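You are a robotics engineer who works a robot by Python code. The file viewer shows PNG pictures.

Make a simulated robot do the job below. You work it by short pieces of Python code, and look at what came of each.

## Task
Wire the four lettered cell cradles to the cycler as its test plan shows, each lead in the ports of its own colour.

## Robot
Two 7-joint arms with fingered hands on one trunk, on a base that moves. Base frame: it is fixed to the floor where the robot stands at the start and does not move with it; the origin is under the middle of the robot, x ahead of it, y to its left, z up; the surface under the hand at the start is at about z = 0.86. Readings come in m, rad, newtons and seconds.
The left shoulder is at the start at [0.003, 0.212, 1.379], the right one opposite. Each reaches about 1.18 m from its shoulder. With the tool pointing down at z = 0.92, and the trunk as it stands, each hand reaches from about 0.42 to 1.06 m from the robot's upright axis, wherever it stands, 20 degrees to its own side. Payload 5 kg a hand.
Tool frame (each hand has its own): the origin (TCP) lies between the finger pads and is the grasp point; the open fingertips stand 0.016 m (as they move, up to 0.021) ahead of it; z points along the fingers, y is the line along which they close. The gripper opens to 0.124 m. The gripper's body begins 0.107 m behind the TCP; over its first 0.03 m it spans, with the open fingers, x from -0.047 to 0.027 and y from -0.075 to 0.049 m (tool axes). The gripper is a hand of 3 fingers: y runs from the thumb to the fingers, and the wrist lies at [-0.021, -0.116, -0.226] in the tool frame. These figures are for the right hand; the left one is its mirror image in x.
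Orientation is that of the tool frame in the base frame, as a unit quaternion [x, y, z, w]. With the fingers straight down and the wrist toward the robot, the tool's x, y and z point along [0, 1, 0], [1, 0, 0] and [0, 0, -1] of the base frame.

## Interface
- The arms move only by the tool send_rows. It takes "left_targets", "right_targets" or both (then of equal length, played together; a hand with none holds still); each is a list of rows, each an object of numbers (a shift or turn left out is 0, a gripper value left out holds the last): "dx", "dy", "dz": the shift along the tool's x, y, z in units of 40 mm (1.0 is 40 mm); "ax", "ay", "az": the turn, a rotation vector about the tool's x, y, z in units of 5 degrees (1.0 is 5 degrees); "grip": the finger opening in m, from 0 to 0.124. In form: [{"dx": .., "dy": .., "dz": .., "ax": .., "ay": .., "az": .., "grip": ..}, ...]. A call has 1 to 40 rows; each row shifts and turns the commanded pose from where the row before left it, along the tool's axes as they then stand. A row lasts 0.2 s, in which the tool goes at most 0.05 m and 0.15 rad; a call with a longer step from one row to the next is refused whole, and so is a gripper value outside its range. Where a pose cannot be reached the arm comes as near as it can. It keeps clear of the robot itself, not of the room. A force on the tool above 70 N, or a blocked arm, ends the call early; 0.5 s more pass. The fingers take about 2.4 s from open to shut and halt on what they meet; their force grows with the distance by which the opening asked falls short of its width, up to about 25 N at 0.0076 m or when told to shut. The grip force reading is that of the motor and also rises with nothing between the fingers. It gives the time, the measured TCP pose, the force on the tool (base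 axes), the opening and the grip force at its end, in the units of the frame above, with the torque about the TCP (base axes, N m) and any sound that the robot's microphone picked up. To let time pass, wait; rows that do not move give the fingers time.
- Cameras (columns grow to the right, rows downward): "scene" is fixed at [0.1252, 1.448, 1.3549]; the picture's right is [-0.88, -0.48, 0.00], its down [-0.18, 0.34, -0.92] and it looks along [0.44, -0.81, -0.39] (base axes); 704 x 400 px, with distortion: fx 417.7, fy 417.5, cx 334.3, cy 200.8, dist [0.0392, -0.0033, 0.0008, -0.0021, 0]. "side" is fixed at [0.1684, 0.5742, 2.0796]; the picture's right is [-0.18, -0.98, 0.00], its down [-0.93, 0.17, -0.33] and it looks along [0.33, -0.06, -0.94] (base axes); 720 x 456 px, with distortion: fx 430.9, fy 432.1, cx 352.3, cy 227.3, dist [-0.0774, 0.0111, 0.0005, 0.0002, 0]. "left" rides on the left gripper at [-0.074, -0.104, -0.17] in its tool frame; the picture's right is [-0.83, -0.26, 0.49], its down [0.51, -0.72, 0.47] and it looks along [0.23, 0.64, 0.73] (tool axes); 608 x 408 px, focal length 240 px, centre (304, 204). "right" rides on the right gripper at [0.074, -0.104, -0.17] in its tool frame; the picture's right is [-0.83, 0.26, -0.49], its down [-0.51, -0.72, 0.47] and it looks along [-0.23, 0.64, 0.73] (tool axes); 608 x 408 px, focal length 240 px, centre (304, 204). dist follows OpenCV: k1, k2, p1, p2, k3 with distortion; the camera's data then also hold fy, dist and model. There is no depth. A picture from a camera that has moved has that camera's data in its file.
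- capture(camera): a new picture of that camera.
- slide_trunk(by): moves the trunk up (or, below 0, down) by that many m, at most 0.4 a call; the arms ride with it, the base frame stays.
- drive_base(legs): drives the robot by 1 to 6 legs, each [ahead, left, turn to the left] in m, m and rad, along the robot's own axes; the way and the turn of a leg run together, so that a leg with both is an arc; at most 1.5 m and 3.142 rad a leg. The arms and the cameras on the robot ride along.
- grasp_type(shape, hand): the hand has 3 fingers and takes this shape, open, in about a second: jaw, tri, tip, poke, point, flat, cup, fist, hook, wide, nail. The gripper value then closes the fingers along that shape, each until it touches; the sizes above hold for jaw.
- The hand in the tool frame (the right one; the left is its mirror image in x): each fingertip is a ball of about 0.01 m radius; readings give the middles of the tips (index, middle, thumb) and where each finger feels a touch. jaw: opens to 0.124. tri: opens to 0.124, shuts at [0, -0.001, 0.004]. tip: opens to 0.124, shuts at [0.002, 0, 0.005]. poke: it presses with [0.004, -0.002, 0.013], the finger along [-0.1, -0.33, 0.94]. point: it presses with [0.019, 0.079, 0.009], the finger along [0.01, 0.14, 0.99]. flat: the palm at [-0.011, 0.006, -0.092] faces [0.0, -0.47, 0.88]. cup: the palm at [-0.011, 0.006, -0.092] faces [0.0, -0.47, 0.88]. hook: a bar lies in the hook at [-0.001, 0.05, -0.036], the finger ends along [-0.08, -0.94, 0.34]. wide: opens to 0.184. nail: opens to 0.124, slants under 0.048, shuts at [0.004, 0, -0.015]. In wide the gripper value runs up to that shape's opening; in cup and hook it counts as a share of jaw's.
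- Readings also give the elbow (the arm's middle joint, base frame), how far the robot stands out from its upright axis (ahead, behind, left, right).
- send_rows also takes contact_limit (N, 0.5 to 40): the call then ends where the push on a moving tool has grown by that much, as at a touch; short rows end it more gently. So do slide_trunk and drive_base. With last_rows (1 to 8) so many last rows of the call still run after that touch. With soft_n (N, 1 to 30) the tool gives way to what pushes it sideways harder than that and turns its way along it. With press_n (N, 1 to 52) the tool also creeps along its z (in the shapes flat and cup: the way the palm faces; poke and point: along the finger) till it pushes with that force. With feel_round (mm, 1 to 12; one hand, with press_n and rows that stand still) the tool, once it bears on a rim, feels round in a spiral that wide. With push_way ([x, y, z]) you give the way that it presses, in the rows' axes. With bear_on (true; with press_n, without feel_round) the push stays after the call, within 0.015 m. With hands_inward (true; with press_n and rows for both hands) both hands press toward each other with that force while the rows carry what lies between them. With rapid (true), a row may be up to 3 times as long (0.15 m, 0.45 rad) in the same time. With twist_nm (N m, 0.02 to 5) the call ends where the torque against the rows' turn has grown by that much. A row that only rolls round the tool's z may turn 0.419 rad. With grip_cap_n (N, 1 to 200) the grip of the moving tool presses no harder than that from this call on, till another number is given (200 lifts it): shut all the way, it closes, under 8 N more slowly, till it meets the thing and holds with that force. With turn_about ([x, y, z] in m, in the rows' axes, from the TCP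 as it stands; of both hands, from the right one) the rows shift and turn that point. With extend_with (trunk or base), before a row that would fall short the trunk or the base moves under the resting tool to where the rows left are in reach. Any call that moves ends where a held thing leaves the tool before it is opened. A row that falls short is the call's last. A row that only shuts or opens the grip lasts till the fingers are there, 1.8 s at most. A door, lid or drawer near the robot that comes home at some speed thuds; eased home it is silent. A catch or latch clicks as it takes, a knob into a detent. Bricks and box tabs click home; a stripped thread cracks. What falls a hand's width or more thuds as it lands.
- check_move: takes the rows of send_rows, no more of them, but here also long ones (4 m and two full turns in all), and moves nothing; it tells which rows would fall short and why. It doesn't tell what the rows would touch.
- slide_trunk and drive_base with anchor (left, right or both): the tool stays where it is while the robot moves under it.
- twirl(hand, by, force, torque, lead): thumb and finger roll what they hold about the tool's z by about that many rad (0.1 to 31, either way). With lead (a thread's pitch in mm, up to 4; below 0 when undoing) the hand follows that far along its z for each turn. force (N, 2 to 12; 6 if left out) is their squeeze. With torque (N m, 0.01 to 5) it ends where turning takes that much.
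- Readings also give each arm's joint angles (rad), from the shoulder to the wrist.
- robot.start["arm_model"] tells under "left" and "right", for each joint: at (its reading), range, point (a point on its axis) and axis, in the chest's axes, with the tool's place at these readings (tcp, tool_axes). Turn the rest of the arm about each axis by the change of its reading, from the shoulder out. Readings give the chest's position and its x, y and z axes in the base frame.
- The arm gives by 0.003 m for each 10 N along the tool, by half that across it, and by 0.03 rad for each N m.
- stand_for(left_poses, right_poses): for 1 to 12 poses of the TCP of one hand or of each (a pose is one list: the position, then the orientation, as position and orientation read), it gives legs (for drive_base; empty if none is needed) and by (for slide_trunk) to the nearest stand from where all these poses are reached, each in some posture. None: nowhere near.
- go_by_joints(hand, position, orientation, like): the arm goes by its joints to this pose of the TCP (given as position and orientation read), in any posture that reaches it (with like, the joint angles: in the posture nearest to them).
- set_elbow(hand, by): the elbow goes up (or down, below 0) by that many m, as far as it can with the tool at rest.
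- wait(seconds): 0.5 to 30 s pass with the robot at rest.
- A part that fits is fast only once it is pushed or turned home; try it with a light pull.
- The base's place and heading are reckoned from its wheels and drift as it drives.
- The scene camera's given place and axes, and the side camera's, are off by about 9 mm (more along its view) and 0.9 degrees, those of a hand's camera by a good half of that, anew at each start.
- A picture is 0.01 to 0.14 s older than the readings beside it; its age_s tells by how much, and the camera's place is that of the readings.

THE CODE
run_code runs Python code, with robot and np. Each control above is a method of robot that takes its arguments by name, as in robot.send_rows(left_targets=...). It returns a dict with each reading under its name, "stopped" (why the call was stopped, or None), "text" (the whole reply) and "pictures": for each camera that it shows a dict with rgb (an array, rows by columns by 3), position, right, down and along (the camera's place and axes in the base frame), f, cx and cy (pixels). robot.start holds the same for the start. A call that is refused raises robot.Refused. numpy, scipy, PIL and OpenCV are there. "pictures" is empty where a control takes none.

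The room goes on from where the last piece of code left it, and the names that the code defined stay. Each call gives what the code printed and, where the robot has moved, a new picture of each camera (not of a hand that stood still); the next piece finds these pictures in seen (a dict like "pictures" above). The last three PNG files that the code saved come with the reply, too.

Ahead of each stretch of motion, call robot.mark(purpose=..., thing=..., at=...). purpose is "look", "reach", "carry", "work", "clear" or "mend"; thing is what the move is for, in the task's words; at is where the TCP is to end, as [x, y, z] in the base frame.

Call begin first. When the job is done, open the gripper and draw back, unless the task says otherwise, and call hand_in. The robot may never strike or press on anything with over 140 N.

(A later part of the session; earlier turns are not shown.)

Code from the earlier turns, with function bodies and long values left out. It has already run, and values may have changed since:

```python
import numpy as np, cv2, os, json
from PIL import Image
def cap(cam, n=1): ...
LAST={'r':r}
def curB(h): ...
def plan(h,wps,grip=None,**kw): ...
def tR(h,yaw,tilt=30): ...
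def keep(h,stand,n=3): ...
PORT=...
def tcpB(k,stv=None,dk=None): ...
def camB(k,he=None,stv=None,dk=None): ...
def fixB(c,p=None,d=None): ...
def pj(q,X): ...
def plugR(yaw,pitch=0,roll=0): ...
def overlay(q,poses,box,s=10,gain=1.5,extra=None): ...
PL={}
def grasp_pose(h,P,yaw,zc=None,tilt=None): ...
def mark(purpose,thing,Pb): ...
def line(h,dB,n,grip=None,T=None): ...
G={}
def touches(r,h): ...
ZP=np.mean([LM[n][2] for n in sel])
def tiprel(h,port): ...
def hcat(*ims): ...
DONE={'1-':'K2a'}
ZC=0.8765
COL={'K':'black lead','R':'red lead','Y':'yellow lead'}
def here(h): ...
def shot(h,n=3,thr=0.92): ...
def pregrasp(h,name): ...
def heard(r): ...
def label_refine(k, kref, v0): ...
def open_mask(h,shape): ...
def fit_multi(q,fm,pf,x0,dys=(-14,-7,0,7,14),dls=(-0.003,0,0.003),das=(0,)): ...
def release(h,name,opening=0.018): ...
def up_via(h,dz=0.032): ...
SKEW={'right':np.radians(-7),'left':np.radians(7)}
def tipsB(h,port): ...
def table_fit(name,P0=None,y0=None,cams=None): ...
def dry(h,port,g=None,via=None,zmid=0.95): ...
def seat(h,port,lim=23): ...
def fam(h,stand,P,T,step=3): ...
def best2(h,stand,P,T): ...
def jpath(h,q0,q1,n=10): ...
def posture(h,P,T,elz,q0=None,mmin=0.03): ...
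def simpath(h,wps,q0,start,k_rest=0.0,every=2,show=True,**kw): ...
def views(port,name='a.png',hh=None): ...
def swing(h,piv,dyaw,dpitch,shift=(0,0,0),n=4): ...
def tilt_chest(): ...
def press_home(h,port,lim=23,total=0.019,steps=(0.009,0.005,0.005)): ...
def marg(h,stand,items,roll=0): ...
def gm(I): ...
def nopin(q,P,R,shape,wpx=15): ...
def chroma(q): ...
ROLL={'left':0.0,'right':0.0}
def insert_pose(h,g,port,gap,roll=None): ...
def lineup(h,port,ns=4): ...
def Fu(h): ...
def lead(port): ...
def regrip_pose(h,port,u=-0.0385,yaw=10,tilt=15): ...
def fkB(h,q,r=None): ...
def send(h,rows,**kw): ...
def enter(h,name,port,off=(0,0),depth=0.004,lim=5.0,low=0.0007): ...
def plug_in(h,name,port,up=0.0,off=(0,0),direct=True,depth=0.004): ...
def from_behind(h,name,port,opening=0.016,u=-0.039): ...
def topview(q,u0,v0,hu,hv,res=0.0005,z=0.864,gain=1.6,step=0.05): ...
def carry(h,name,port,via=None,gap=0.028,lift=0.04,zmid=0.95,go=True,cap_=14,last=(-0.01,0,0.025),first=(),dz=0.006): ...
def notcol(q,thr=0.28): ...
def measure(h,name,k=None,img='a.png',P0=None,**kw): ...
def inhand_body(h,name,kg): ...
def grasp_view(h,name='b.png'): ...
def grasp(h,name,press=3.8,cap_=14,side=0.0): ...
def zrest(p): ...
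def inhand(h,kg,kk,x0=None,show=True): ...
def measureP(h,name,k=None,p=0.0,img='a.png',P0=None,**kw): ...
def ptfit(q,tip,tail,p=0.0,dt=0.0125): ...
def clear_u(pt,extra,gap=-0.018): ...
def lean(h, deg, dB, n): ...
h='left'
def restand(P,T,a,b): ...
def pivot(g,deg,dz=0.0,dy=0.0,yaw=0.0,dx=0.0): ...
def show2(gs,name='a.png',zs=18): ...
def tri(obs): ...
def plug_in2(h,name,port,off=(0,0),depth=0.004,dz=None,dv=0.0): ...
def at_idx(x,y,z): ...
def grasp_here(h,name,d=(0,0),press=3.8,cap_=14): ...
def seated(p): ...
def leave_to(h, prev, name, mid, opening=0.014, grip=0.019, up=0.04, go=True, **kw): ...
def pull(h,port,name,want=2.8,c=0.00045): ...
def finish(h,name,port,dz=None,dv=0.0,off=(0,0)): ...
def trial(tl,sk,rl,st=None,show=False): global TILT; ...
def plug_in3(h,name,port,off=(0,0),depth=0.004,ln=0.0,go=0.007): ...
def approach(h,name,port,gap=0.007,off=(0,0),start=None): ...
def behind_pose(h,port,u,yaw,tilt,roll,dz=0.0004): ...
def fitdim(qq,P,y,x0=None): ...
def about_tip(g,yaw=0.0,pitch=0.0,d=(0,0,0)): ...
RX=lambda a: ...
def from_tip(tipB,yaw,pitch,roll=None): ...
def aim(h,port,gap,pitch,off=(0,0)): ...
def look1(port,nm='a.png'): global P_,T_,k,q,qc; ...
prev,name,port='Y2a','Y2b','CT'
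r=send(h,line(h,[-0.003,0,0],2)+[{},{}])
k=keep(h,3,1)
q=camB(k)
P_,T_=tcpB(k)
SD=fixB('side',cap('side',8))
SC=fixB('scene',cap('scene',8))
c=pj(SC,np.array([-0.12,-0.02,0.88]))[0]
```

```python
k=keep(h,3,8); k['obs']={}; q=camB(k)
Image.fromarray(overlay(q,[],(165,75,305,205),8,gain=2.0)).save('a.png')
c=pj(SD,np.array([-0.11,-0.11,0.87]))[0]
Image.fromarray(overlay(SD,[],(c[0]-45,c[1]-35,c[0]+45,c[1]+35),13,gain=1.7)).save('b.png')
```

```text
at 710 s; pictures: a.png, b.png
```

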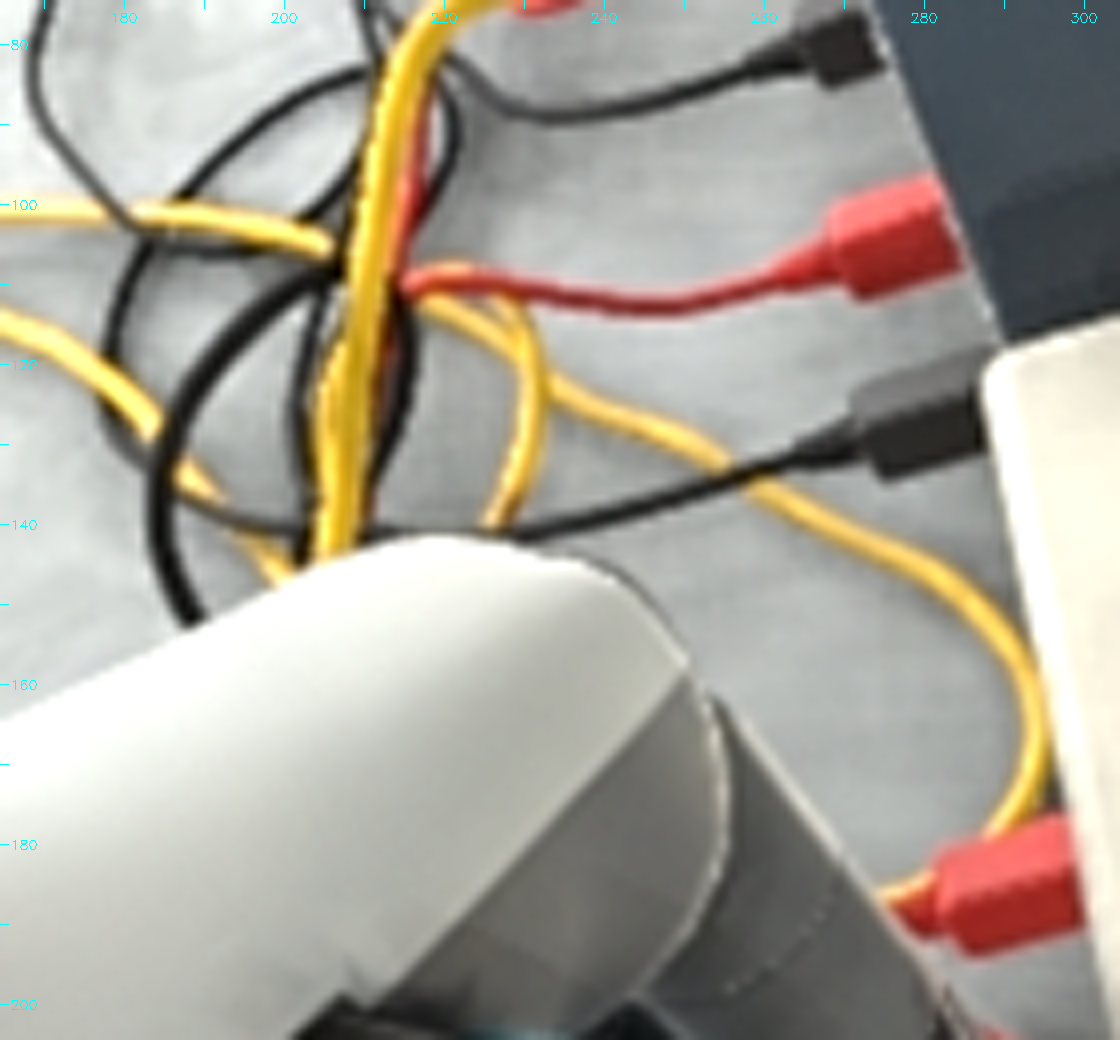

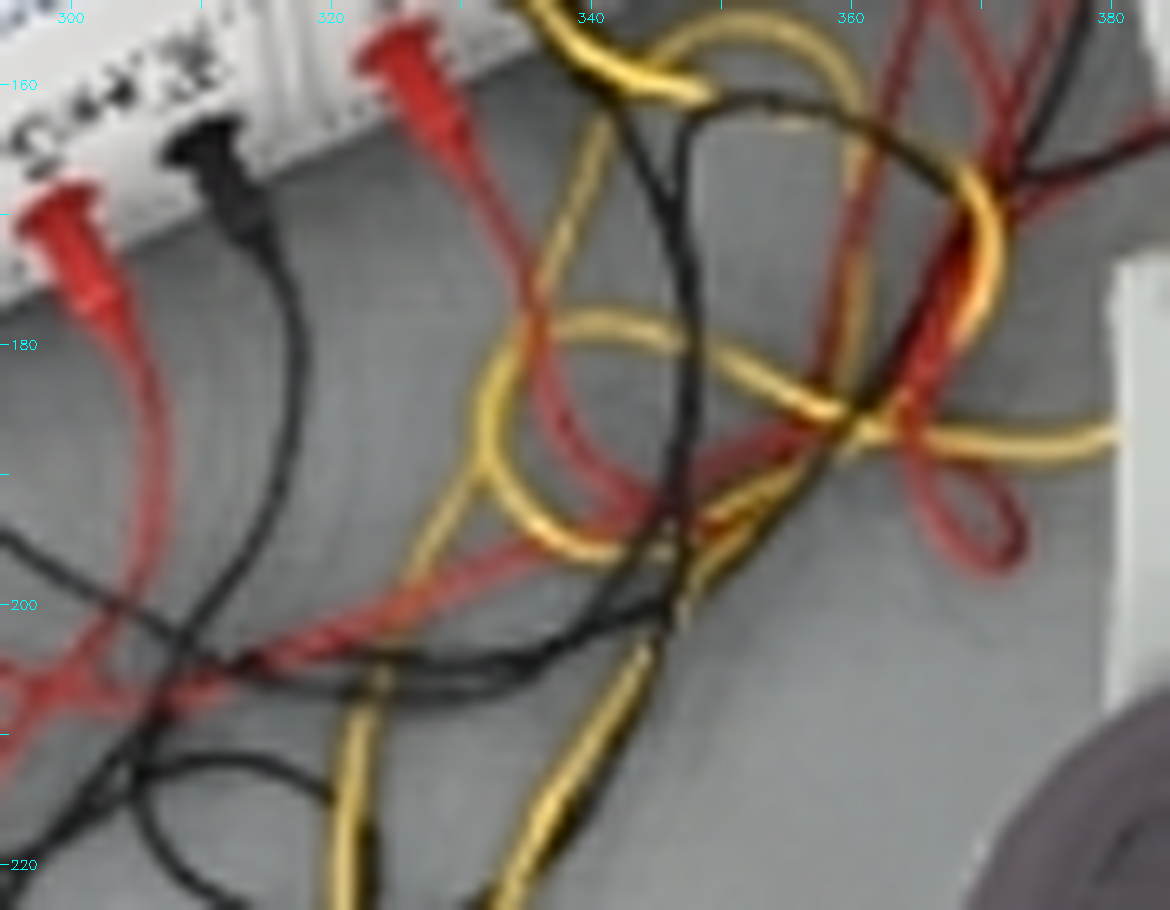

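```python
print(DONE)
PL['Y1a']=(np.array([-0.2605,0.0295,ZP]),np.radians(160.5),0); PL['Y1b']=(np.array([-0.2665,0.0125,ZP]),np.radians(153),0)
c=pj(SD,PL['Y1a'][0])[0]
Image.fromarray(overlay(SD,[(PL[n][0],plugR(PL[n][1])) for n in('Y1a','Y1b')],(c[0]-16,c[1]-16,c[0]+20,c[1]+14),24,gain=1.4)).save('a.png')
P0,T0=curB(h)
for nm in('Y1a','Y1b'):
    Pp_,Tg,Pg=pregrasp(h,nm)
    wps=[(P0+[-0.008,0,0.04],T0),(np.array([-0.16,-0.22,1.0]),tR(h,-20,15)),(np.array([-0.225,-0.08,0.985]),tR(h,-110,15)),(Pp_+[0,0,0.02],Tg),(Pp_,Tg)]
    print(nm); o=simpath(h,wps,LAST['r']['left_joint angles'],(P0,T0),rad=0.02,every=4)
    wps=[(Pg+[0,0,0.04],Tg),(np.array([-0.33,0.44,0.93]),tR(h,-195,15)),(np.array([-0.24,0.38,0.94]),tR(h,-130,15)),(np.array([-0.17,0.36,0.94]),tR(h,-60,15)),(np.array([-0.06,0.397,0.92]),tR(h,9,15)),(np.array([-0.015,0.397,0.905]),tR(h,9,15))]
    print('carry'); o2=simpath(h,wps,o[-1][0],(Pp_,Tg),rad=0.02,every=4)
```

```text
{'1-': 'K2a', 'B-': 'K2b', '1+': 'R2a', 'B+': 'R2b', '2+': 'R3a', 'D+': 'R3b', 'A+': 'R1a', '3+': 'R1b', 'A-': 'K1a', '3-': 'K1b', '4+': 'R4b', '4-': 'K3b', 'C-': 'K3a', 'C+': 'R4a', '2-': 'K4b', 'D-': 'K4a', 'T2': 'Y2a', 'CT': 'Y2b'}
Y1a
    [ 1.31  0.3  -1.37  1.31  0.74 -1.88  2.64] [-0.4   0.01  1.21] 0.13
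    [ 1.35  0.61 -1.51  1.84  0.64 -1.82  2.39] [-0.43  0.16  1.24] 0.19
    [ 1.37  0.87 -1.58  2.01  0.58 -1.39  1.99] [-0.49  0.26  1.27] 0.50
    [ 1.41  1.08 -1.64  2.02  0.72 -0.9   1.44] [-0.56  0.33  1.31] 0.49
    [ 1.51  1.17 -1.77  1.89  1.37 -0.56  0.44] [-0.59  0.35  1.33] 0.62
    [ 1.42  1.13 -1.66  1.66  2.04 -0.79 -0.62] [-0.57  0.34  1.31] 0.83
    [ 1.38  1.03 -1.61  1.44  2.18 -1.18 -1.19] [-0.54  0.31  1.29] 0.68
    [ 1.36  0.97 -1.62  1.35  2.17 -1.3  -1.39] [-0.52  0.3   1.28] 0.69
carry
    [ 1.36  1.06 -1.62  1.36  2.18 -1.35 -1.45] [-0.55  0.32  1.29] 0.65
    [ 1.34  1.18 -1.62  1.21  2.2  -1.51 -1.71] [-0.6   0.36  1.31] 0.49
    [ 1.32  1.2  -1.63  0.9   2.18 -1.7  -2.02] [-0.61  0.36  1.3 ] 0.30
    [ 1.29  1.19 -1.59  0.76  2.32 -1.62 -1.83] [-0.61  0.36  1.3 ] 0.38
    [ 1.26  1.29 -1.56  0.94  2.45 -1.27 -1.4 ] [-0.65  0.39  1.31] 0.41
    [ 1.27  1.4  -1.59  1.18  2.42 -0.82 -0.91] [-0.69  0.4   1.33] 0.44
    [ 1.36  1.46 -1.71  1.4   1.93 -0.45 -0.03] [-0.71  0.41  1.35] 0.86
    [ 1.41  1.43 -1.75  1.52  0.97 -0.56  1.3 ] [-0.7   0.41  1.35] 0.82
    [ 1.39  1.28 -1.7   1.43  0.78 -0.92  1.88] [-0.64  0.38  1.33] 0.86
    [ 1.39  1.06 -1.67  1.15  0.84 -1.23  2.19] [-0.55  0.32  1.3 ] 0.78
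    [ 1.38  0.86 -1.65  0.81  0.9  -1.21  2.14] [-0.49  0.26  1.27] 0.78
Y1b
    [ 1.3   0.09 -1.32  0.85  0.76 -1.73  2.66] [-0.4  -0.09  1.21] 0.28
    [ 1.32  0.39 -1.41  1.49  0.72 -1.91  2.6 ] [-0.41  0.06  1.22] 0.10
    [ 1.36  0.68 -1.53  1.9   0.62 -1.72  2.3 ] [-0.44  0.18  1.25] 0.28
    [ 1.38  0.93 -1.59  2.03  0.59 -1.27  1.87] [-0.51  0.28  1.28] 0.48
    [ 1.43  1.12 -1.67  2.    0.82 -0.78  1.25] [-0.57  0.34  1.32] 0.51
    [ 1.51  1.16 -1.77  1.84  1.59 -0.57  0.14] [-0.58  0.35  1.33] 0.67
    [ 1.41  1.09 -1.64  1.63  2.08 -0.88 -0.75] [-0.56  0.33  1.31] 0.78
    [ 1.39  0.99 -1.61  1.43  2.17 -1.25 -1.26] [-0.53  0.3   1.29] 0.69
    [ 1.37  0.93 -1.63  1.35  2.15 -1.36 -1.44] [-0.51  0.28  1.28] 0.65
carry
    [ 1.37  1.03 -1.63  1.38  2.16 -1.4  -1.5 ] [-0.54  0.31  1.29] 0.61
    [ 1.35  1.17 -1.63  1.24  2.18 -1.53 -1.72] [-0.59  0.36  1.31] 0.48
    [ 1.33  1.2  -1.63  0.94  2.18 -1.69 -2.  ] [-0.61  0.36  1.31] 0.32
    [ 1.3   1.19 -1.6   0.75  2.31 -1.64 -1.86] [-0.61  0.36  1.3 ] 0.37
    [ 1.27  1.29 -1.56  0.92  2.45 -1.29 -1.42] [-0.65  0.38  1.31] 0.41
    [ 1.27  1.4  -1.59  1.17  2.43 -0.85 -0.94] [-0.69  0.4   1.33] 0.43
    [ 1.36  1.46 -1.71  1.39  1.97 -0.46 -0.09] [-0.71  0.41  1.35] 0.86
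    [ 1.41  1.43 -1.75  1.52  0.99 -0.55  1.28] [-0.7   0.41  1.35] 0.81
    [ 1.4   1.28 -1.71  1.43  0.78 -0.91  1.87] [-0.64  0.38  1.33] 0.86
    [ 1.4   1.06 -1.68  1.16  0.84 -1.23  2.19] [-0.55  0.32  1.3 ] 0.78
    [ 1.38  0.86 -1.66  0.81  0.91 -1.21  2.14] [-0.49  0.26  1.27] 0.78
at 710 s; pictures: a.png
```

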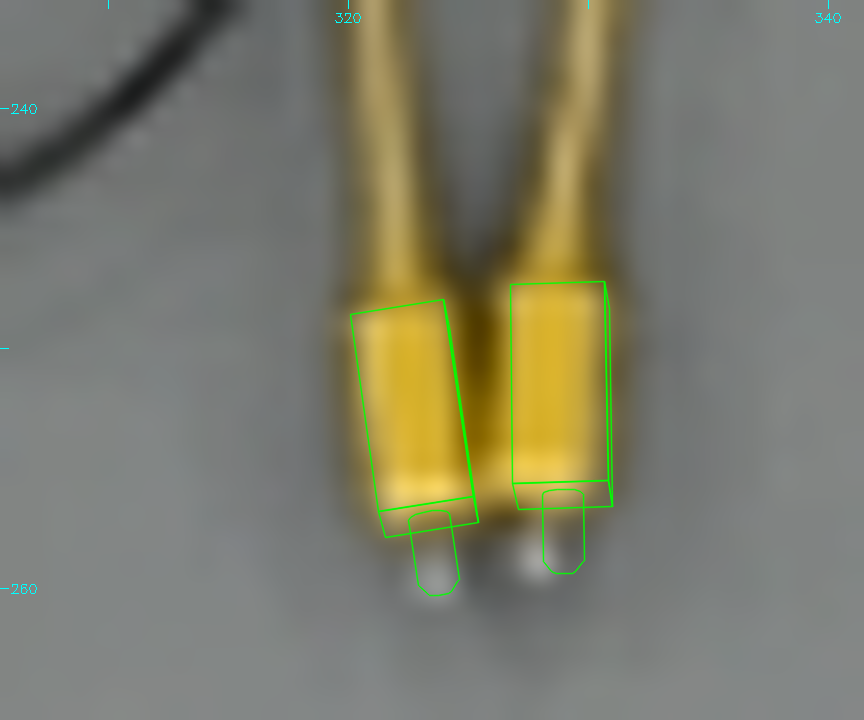

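```python
PL['Y1a']=(np.array([-0.2603,0.0297,ZP]),np.radians(159.5),0); PL['Y1b']=(np.array([-0.2660,0.0137,ZP]),np.radians(147.5),0)
prev='Y2b'
P0,T0=curB(h); release(h,prev,0.016); P1,T1=curB(h); j=P1[2]-P0[2]; j=j if j>0.006 else 0.0; st=(P1-[0,0,j],T1)
rows=plan(h,[(st[0]+[-0.010,0,0.045],T1),(np.array([-0.09,-0.29,0.995]),tR(h,-5,15)),(np.array([-0.17,-0.21,1.0]),tR(h,-25,15))],start=st,rad=0.03); rows[3]['grip']=0.02
c=robot.check_move(left_targets=rows); print(len(rows),c['text'][:60])
if c['text'].startswith('every row is in reach'):
    mark('reach',COL['Y'],pregrasp(h,'Y1b')[2]); send(h,rows)
    k=keep(h,3,6); k['obs']={}; q=camB(k); c=pj(q,np.array([-0.13,-0.07,0.87]))[0]; print(c)
    Image.fromarray(overlay(q,[],(c[0]-85,c[1]-70,c[0]+85,c[1]+75),7,gain=2.0)).save('a.png')
```

```text
t 713.1 left stopped None | B [-0.0156 -0.3206  0.9208] yaw 9.0 tilt 13.2 roll -13.2 | F [ 0.6  0.9 -0.9] w 0.0164 gf 0.1 | q [1.312, 0.058, -1.312, 0.773, 0.754, -1.705, 2.616] el [-0.4  -0.11  1.22]
    left joints allow a turn about the tool's z of: [4.014, -0.524]
10 every row is in reach
left fingertips at the last pose, as n
t 716.7 left stopped None | B [-0.1737 -0.2081  1.0014] yaw -25.1 tilt 15.4 roll -0.1 | F [ 1.1 -0.1  0. ] w 0.0201 gf 0.1 | q [1.33, 0.583, -1.482, 1.812, 0.658, -1.881, 2.461] el [-0.44  0.14  1.24]
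    left joints allow a turn about the tool's z of: [2.269, -0.524]
[289.64413671 221.7798193 ]
at 717 s; pictures: scene, right, left, side, a.png
```

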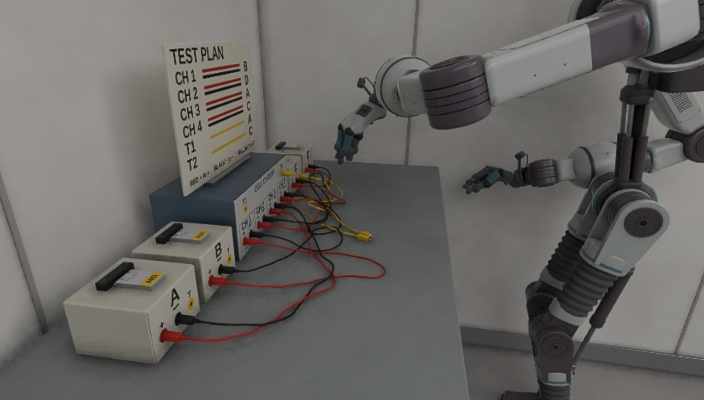

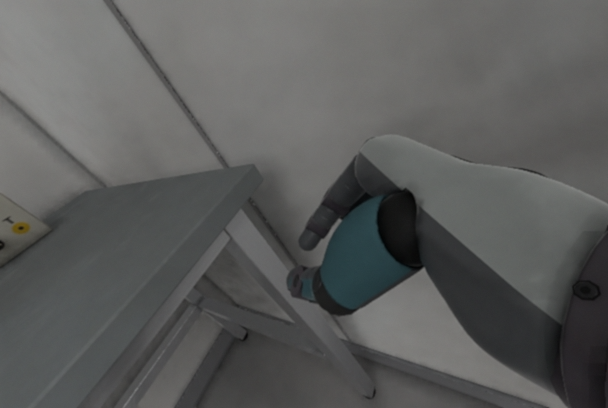

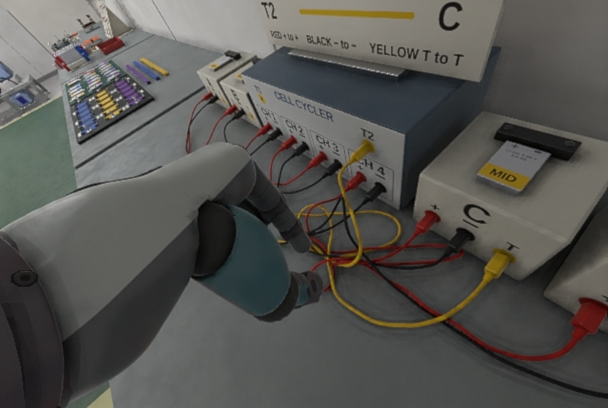

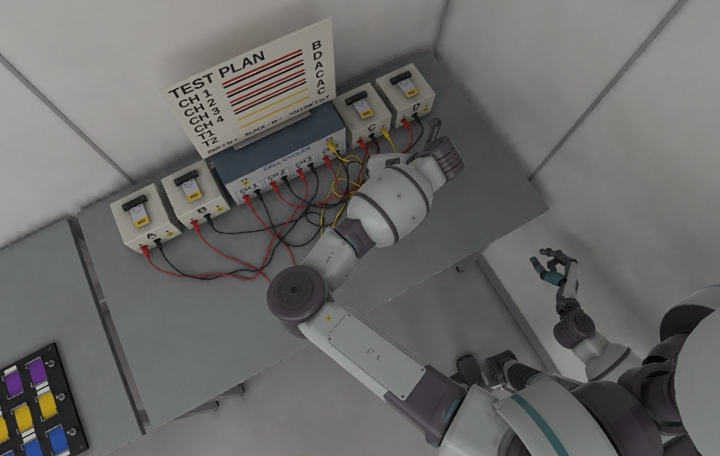

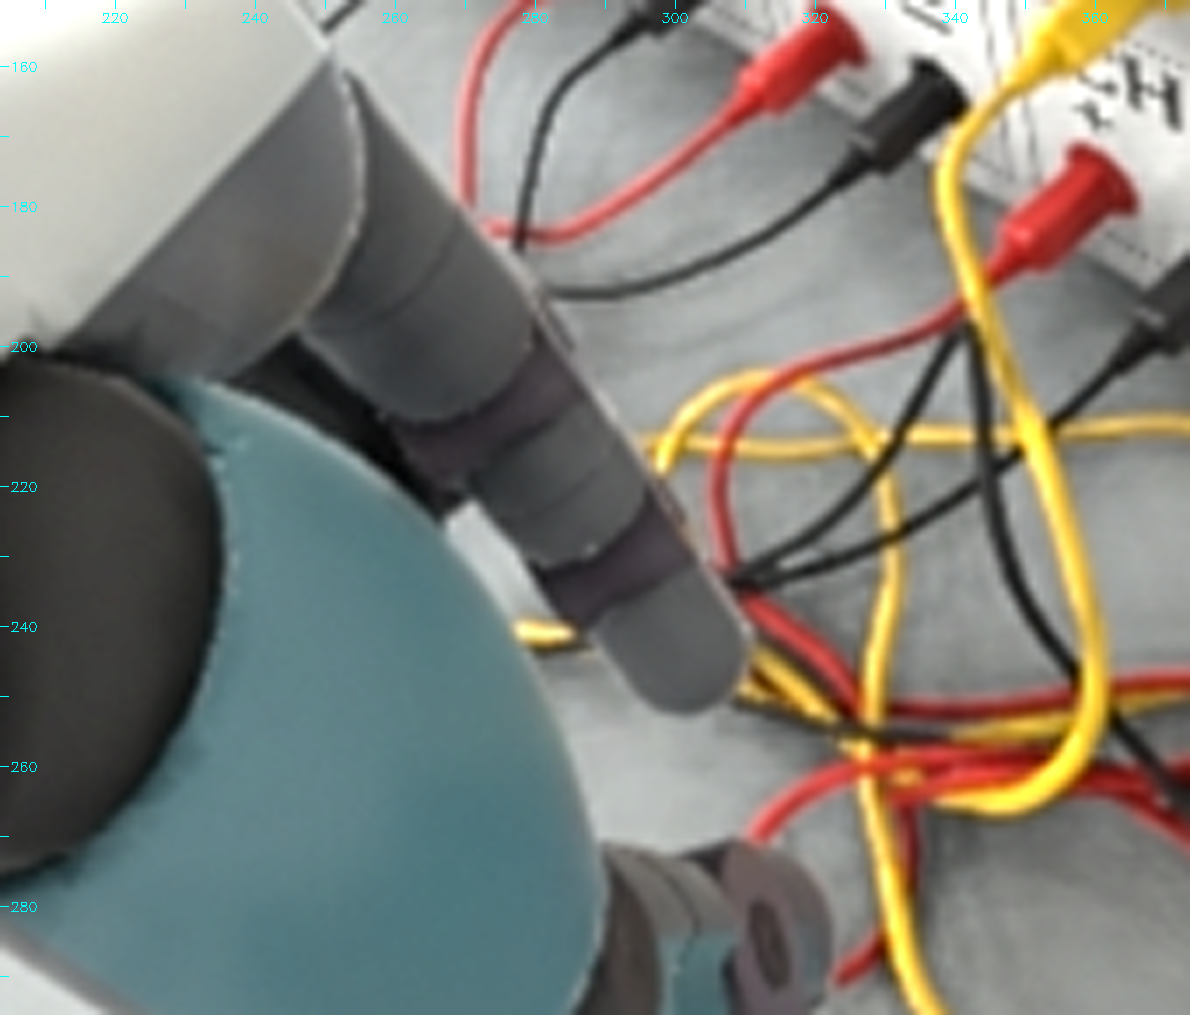

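```python
print('right',curB('right')[0].round(3))
name,port='Y1a','AT'
Pp_,Tg,Pg=pregrasp(h,name); Rb=plugR(PL[name][1]); Pe=Pp_+Rb@np.array([-0.014,-0.004,0])
rows=plan(h,[(np.array([-0.225,-0.08,0.985]),tR(h,-110,15)),(Pe+[0,0,0.02],Tg),(Pe,Tg)],start=here(h),rad=0.03); rows[3]['grip']=0.015
c=robot.check_move(left_targets=rows); print(len(rows),c['text'][:60])
if c['text'].startswith('every row is in reach'):
    mark('reach',COL['Y'],Pg); send(h,rows); k=shot(h,4); q=camB(k); c=pj(q,PL[name][0])[0]
    bx=(c[0]-50,c[1]-48,c[0]+35,c[1]+25)
    Image.fromarray(hcat(overlay(q,[],bx,8,gain=1.5),overlay(q,[(PL[n][0],plugR(PL[n][1])) for n in('Y1a','Y1b')],bx,8,gain=1.5))).save('a.png')
```

```text
right [-0.577 -0.552  0.813]
27 every row is in reach
left fingertips at the last pose, as n
t 723.2 left stopped None | B [-0.2331  0.0237  0.9103] yaw 168.4 tilt 15.2 roll -0.3 | F [ 0.6  1.3 -0.5] w 0.0133 gf 0.0 | q [1.353, 0.923, -1.609, 1.267, 2.173, -1.347, -1.417] el [-0.52  0.28  1.28]
    left joints allow a turn about the tool's z of: [1.745, -4.014]
at 723 s; pictures: scene, left, side, a.png
```

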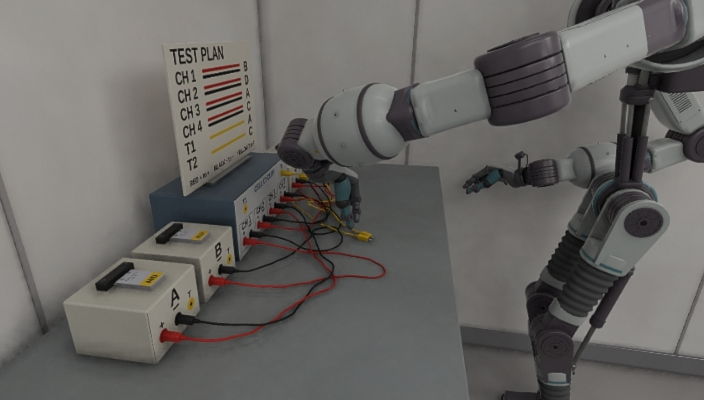

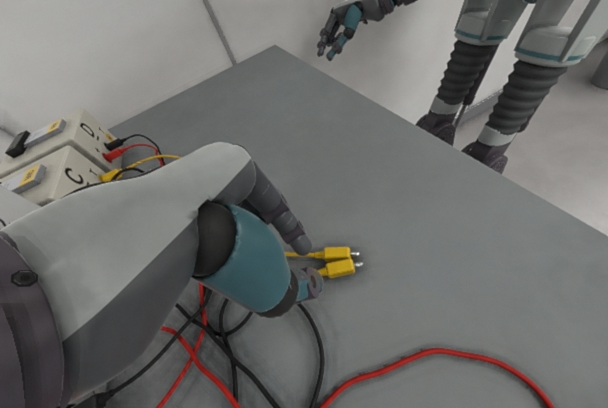

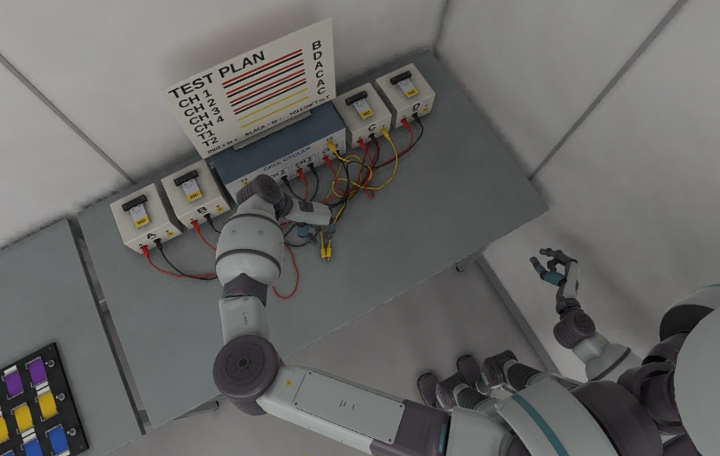

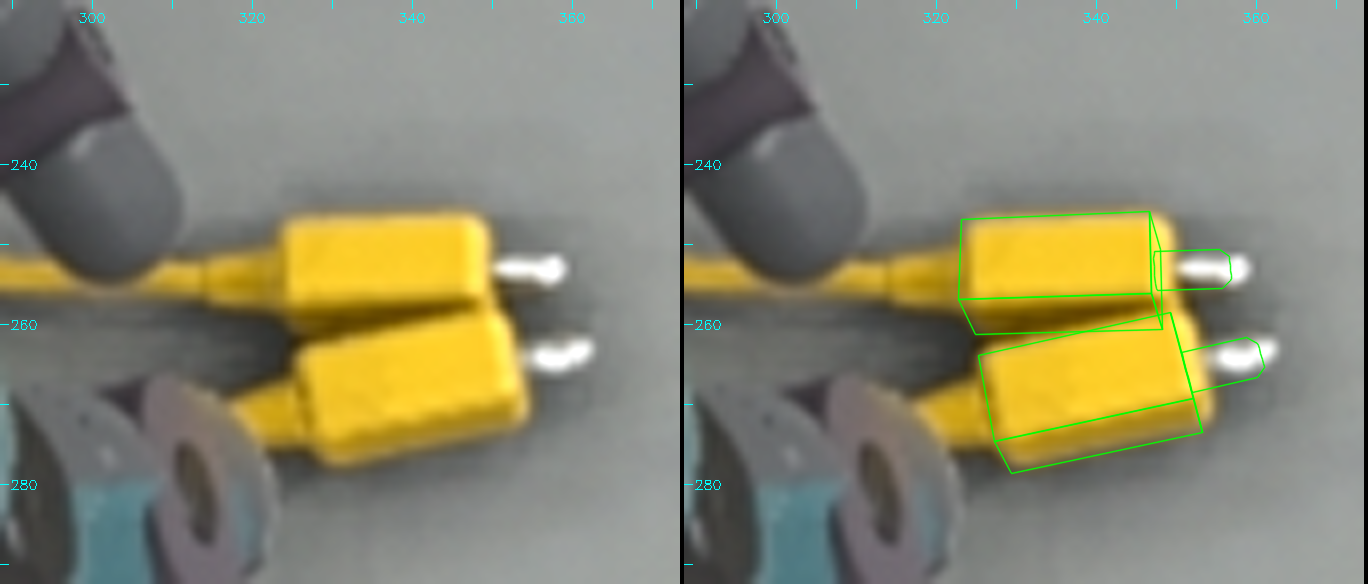

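```python
Ra=plugR(PL['Y1a'][1]); PL['Y1a']=(PL['Y1a'][0]+Ra@np.array([0.0012,0.0008,0]),PL['Y1a'][1]+np.radians(0.5),0)
PL['Y1b']=(PL['Y1b'][0]+plugR(PL['Y1b'][1])@np.array([0.0015,-0.0003,0]),PL['Y1b'][1]-np.radians(1),0)
P,y=PL[name][:2]; Pg,Tg=grasp_pose(h,P,y+SKEW[h],zc=ZC+0.0003); Rb=plugR(y)
ft=np.array(LAST['r'][h+'_fingertips']); print(ft,ZC,Pg)
for i in(0,2): print(((Pg+Tg@ft[i]-P)@Rb*1e3).round(1))
print('Y1b in a frame',((PL['Y1b'][0]-P)@Rb*1e3).round(1),np.degrees(PL['Y1b'][1]-y))
print('now',((curB(h)[0]-Pg)@Rb*1e3).round(1))
```

```text
[[-0.0024  0.0172  0.0052]
 [ 0.0131 -0.0045 -0.0573]
 [ 0.0004 -0.0178  0.0037]] 0.8765 [-0.25454832  0.02696124  0.88027547]
[-6.6 17.4 10.4]
[ -4.2 -17.7  11.1]
Y1b in a frame [ 0.1 15.6  0. ] -13.499999999999975
now [-21.3  -4.2  30. ]
at 723 s; pictures: none, as the robot has not moved
```

```python
Pe=Pg+Rb@np.array([-0.0245,-0.0059,0.0015])
mark('reach',COL['Y'],Pg)
r=send(h,plan(h,[(Pe+[0,0,0.012],Tg),(Pe,Tg)],start=here(h),vmax=0.015,vend=0.004,rad=0.005))
print('now',((curB(h)[0]-Pg)@Rb*1e3).round(1))
k=shot(h,2); q=camB(k); c=pj(q,PL[name][0])[0]; bx=(c[0]-62,c[1]-42,c[0]+35,c[1]+25)
Image.fromarray(overlay(q,[(PL[n][0],plugR(PL[n][1])) for n in('Y1a','Y1b')],bx,9,gain=1.5)).save('a.png')
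```

```text
t 724.3 left stopped None | B [-0.2291  0.0248  0.8819] yaw 169.1 tilt 15.1 roll 0.3 | F [0.3 0.5 0.8] w 0.0133 gf 0.0 | q [1.309, 0.899, -1.595, 1.213, 2.175, -1.333, -1.456] el [-0.51  0.27  1.26]
    left joints allow a turn about the tool's z of: [1.745, -4.014]
now [-24.6  -6.7   1.6]
at 725 s; pictures: scene, left, side, a.png
```

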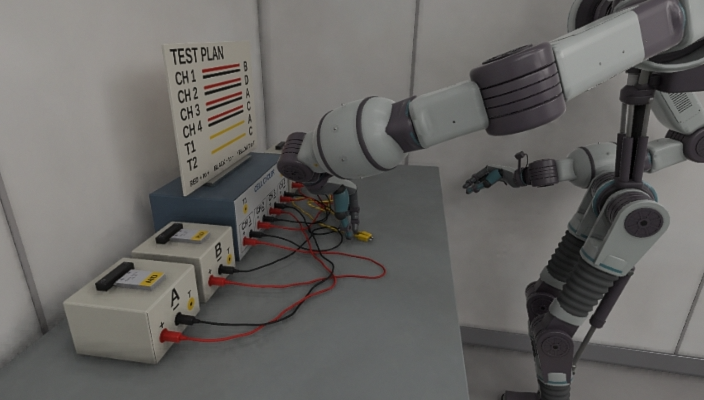

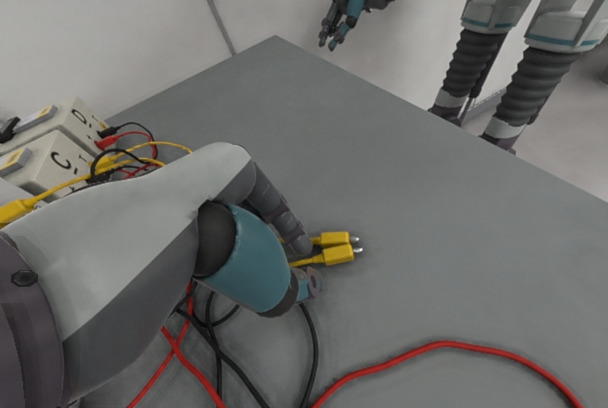

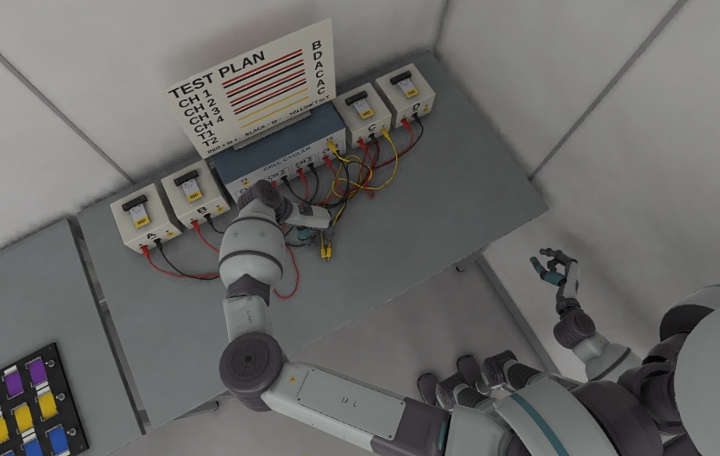

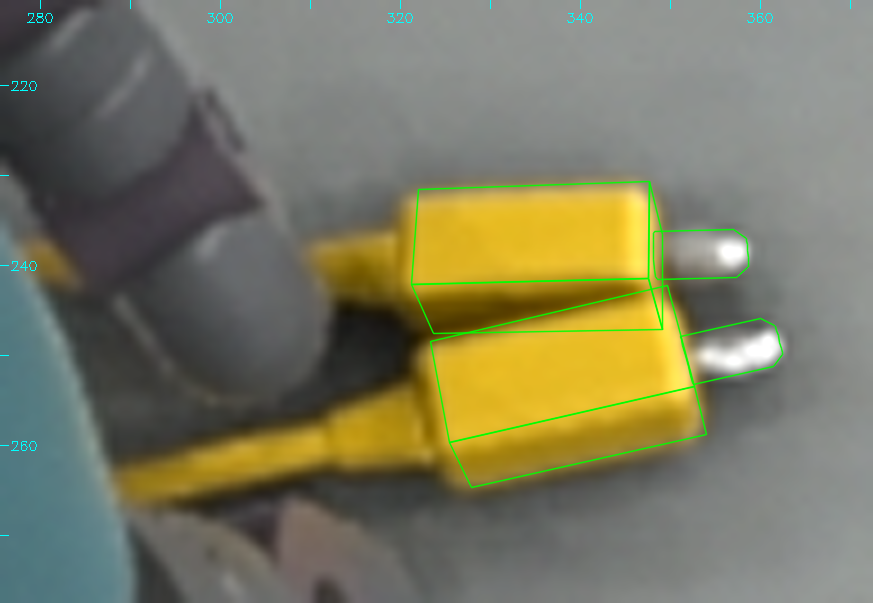

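```python
wps=[(Pg+Rb@np.array([x*1e-3,y_*1e-3,z*1e-3]),Tg) for x,y_,z in((-23,-4.5,-1.2),(-18.5,0.3,-1.2),(-10,0.8,-1.2),(-0.8,0.3,-1.2))]
r=send(h,plan(h,wps,start=here(h),vmax=0.005,vend=0.003,rad=0.003))
print('now',((curB(h)[0]-Pg)@Rb*1e3).round(1))
k=shot(h,2); q=camB(k); c=pj(q,PL[name][0])[0]; bx=(c[0]-42,c[1]-48,c[0]+55,c[1]+25)
Image.fromarray(overlay(q,[(PL[n][0],plugR(PL[n][1])) for n in('Y1a',)],bx,9,gain=1.5)).save('a.png')
```

```text
t 726.2 left stopped None | B [-0.2526  0.0262  0.8798] yaw 169.1 tilt 14.8 roll -0.5 | F [-0.1 -0.5 -0.2] w 0.0133 gf 0.1 | q [1.304, 0.946, -1.614, 1.304, 2.161, -1.286, -1.429] el [-0.53  0.28  1.27]
    left joints allow a turn about the tool's z of: [1.92, -4.014]
now [-2.1  0.1 -0.5]
at 727 s; pictures: scene, left, side, a.png
```

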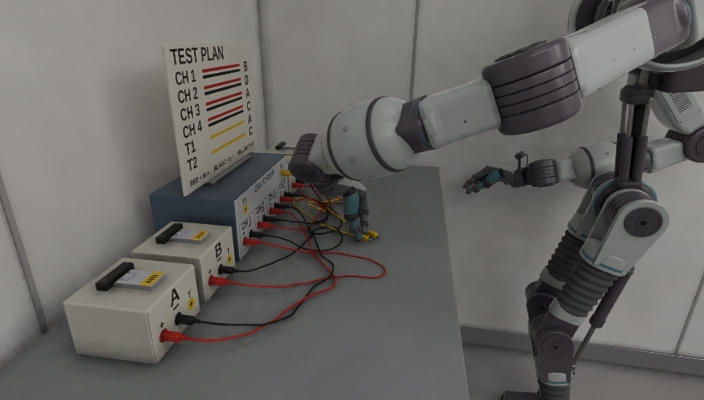

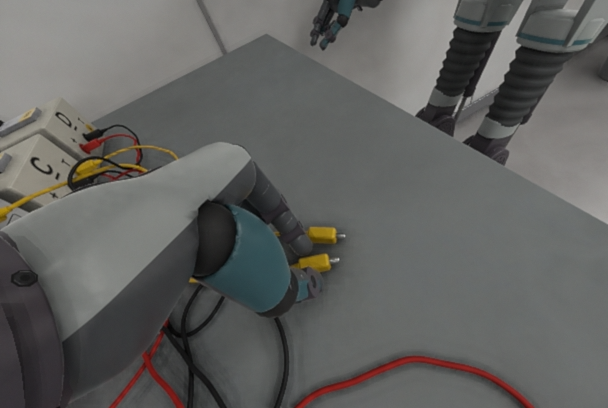

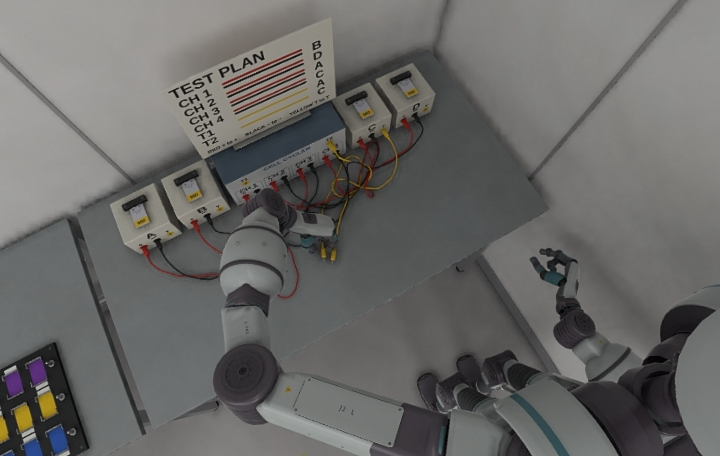

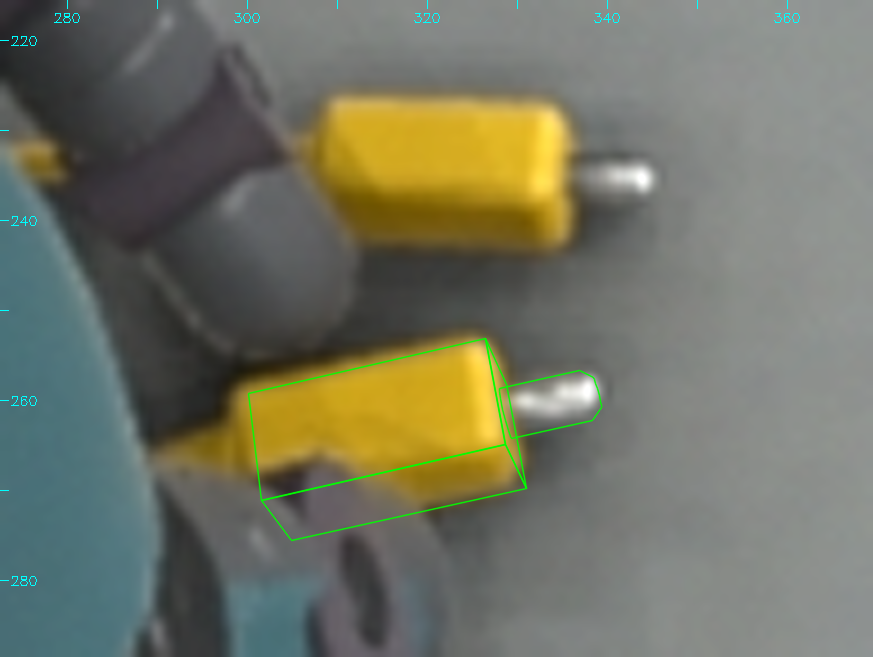

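```python
print(grasp_here(h,name,d=(-0.0008,0.0003)))
```

```text
t 729.3 left stopped None | B [-0.2539  0.026   0.8766] yaw 169.1 tilt 14.8 roll -0.6 | F [1.4 0.7 3.4] w 0.0078 gf 14.2 | q [1.297, 0.944, -1.613, 1.3, 2.157, -1.285, -1.431] el [-0.53  0.28  1.26]
    left_touch: [[-0.0019, 0.0064, 0.005], -, [0.0003, -0.0095, 0.0071]] / left joints allow a turn about the tool's z of: [1.92, -4.014]
   tips [-0.0028, 0.0137, 0.0055] [-0.001, -0.0149, 0.0043] mid [0.0132, -0.0049, -0.0703] | tip z [np.float64(0.8718), np.float64(0.8728)] touch z [np.float64(0.8722), None, np.float64(0.8697)]
   in hand [-0.005  -0.0004  0.0127] skew -12.4 tip [-0.0257 -0.0051  0.0182] rms 3.4 tcp z 0.8765 chest 0.1069
True
at 729 s; pictures: scene, left, side, b.png
```

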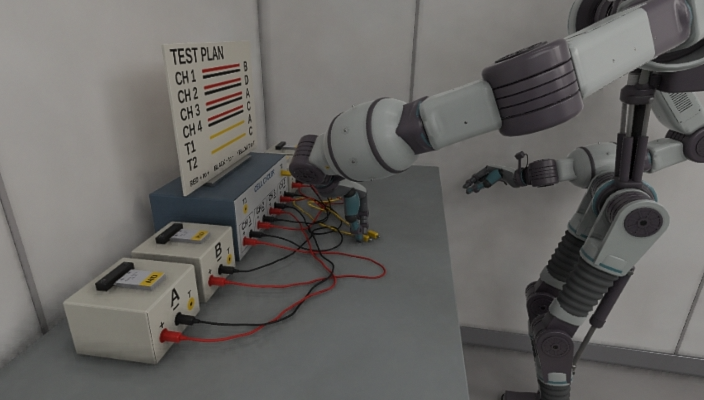

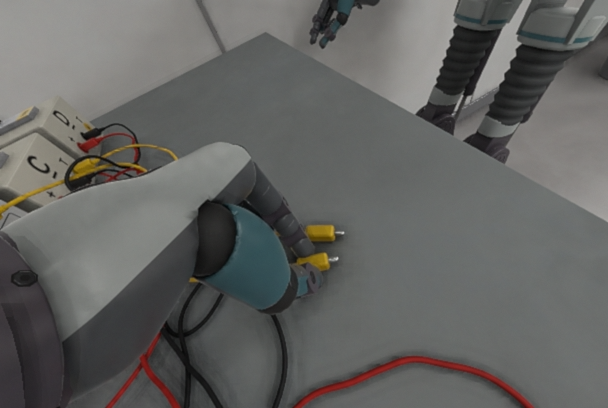

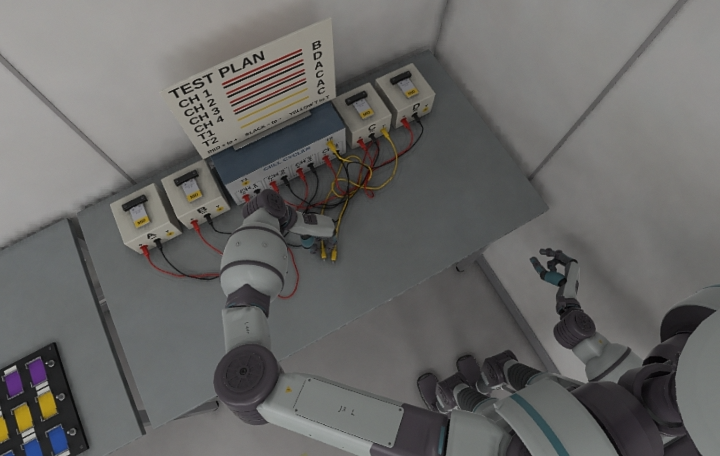

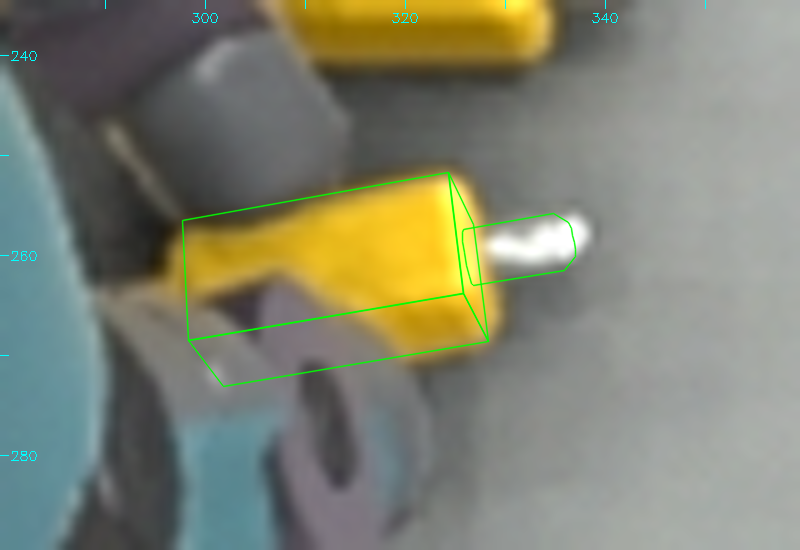

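```python
ROLL[h]=np.radians(-5)
Pc_,Tc_=here(h); Pi,Ti=insert_pose(h,G[h],port,0.028)
rows=plan(h,[(Pc_+[-0.004,0.006,0.03],Tc_),(np.array([-0.295,0.12,0.915]),tR(h,-198,15)),(np.array([-0.315,0.27,0.917]),tR(h,-200,15))],start=(Pc_,Tc_),rad=0.02,vmax=0.028,wmax=0.1)
c=robot.check_move(left_targets=rows); print(len(rows),c['text'][:60])
if c['text'].startswith('every row is in reach'):
    mark('carry',COL['Y'],Pi); r=send(h,rows,grip_cap_n=14); touches(r,h)
    k=keep(h,3,1); k['obs']={}; q=camB(k); P_,T_=tcpB(k)
    Image.fromarray(overlay(q,[(P_+T_@G[h][0],T_@G[h][1])],(284,238,350,280),9,gain=1.6)).save('a.png')
    SD=fixB('side',cap('side',2)); Image.fromarray(topview(SD,-0.16,0.03,0.19,0.33,0.0006,0.8655,1.7,0.05)).save('b.png')
```

```text
12 every row is in reach
left fingertips at the last pose, as n
t 732.7 left stopped None | B [-0.315   0.272   0.9155] yaw 160.1 tilt 15.4 roll 0.1 | F [ 0.7 -0.8 -0.3] w 0.0082 gf 6.1 | q [1.306, 1.175, -1.606, 1.161, 2.149, -1.597, -1.85] el [-0.61  0.36  1.3 ]
    left_touch: [[-0.0009, 0.007, 0.005], -, [-0.0011, -0.0072, 0.004]] / left joints allow a turn about the tool's z of: [1.396, -4.363]
   tips [-0.003, 0.0143, 0.005] [-0.0005, -0.0151, 0.0039] mid [0.0135, -0.0029, -0.0712] | tip z [np.float64(0.9115), np.float64(0.9118)] touch z [np.float64(0.9109), None, np.float64(0.9119)]
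at 733 s; pictures: scene, right, left, side, a.png, b.png
```

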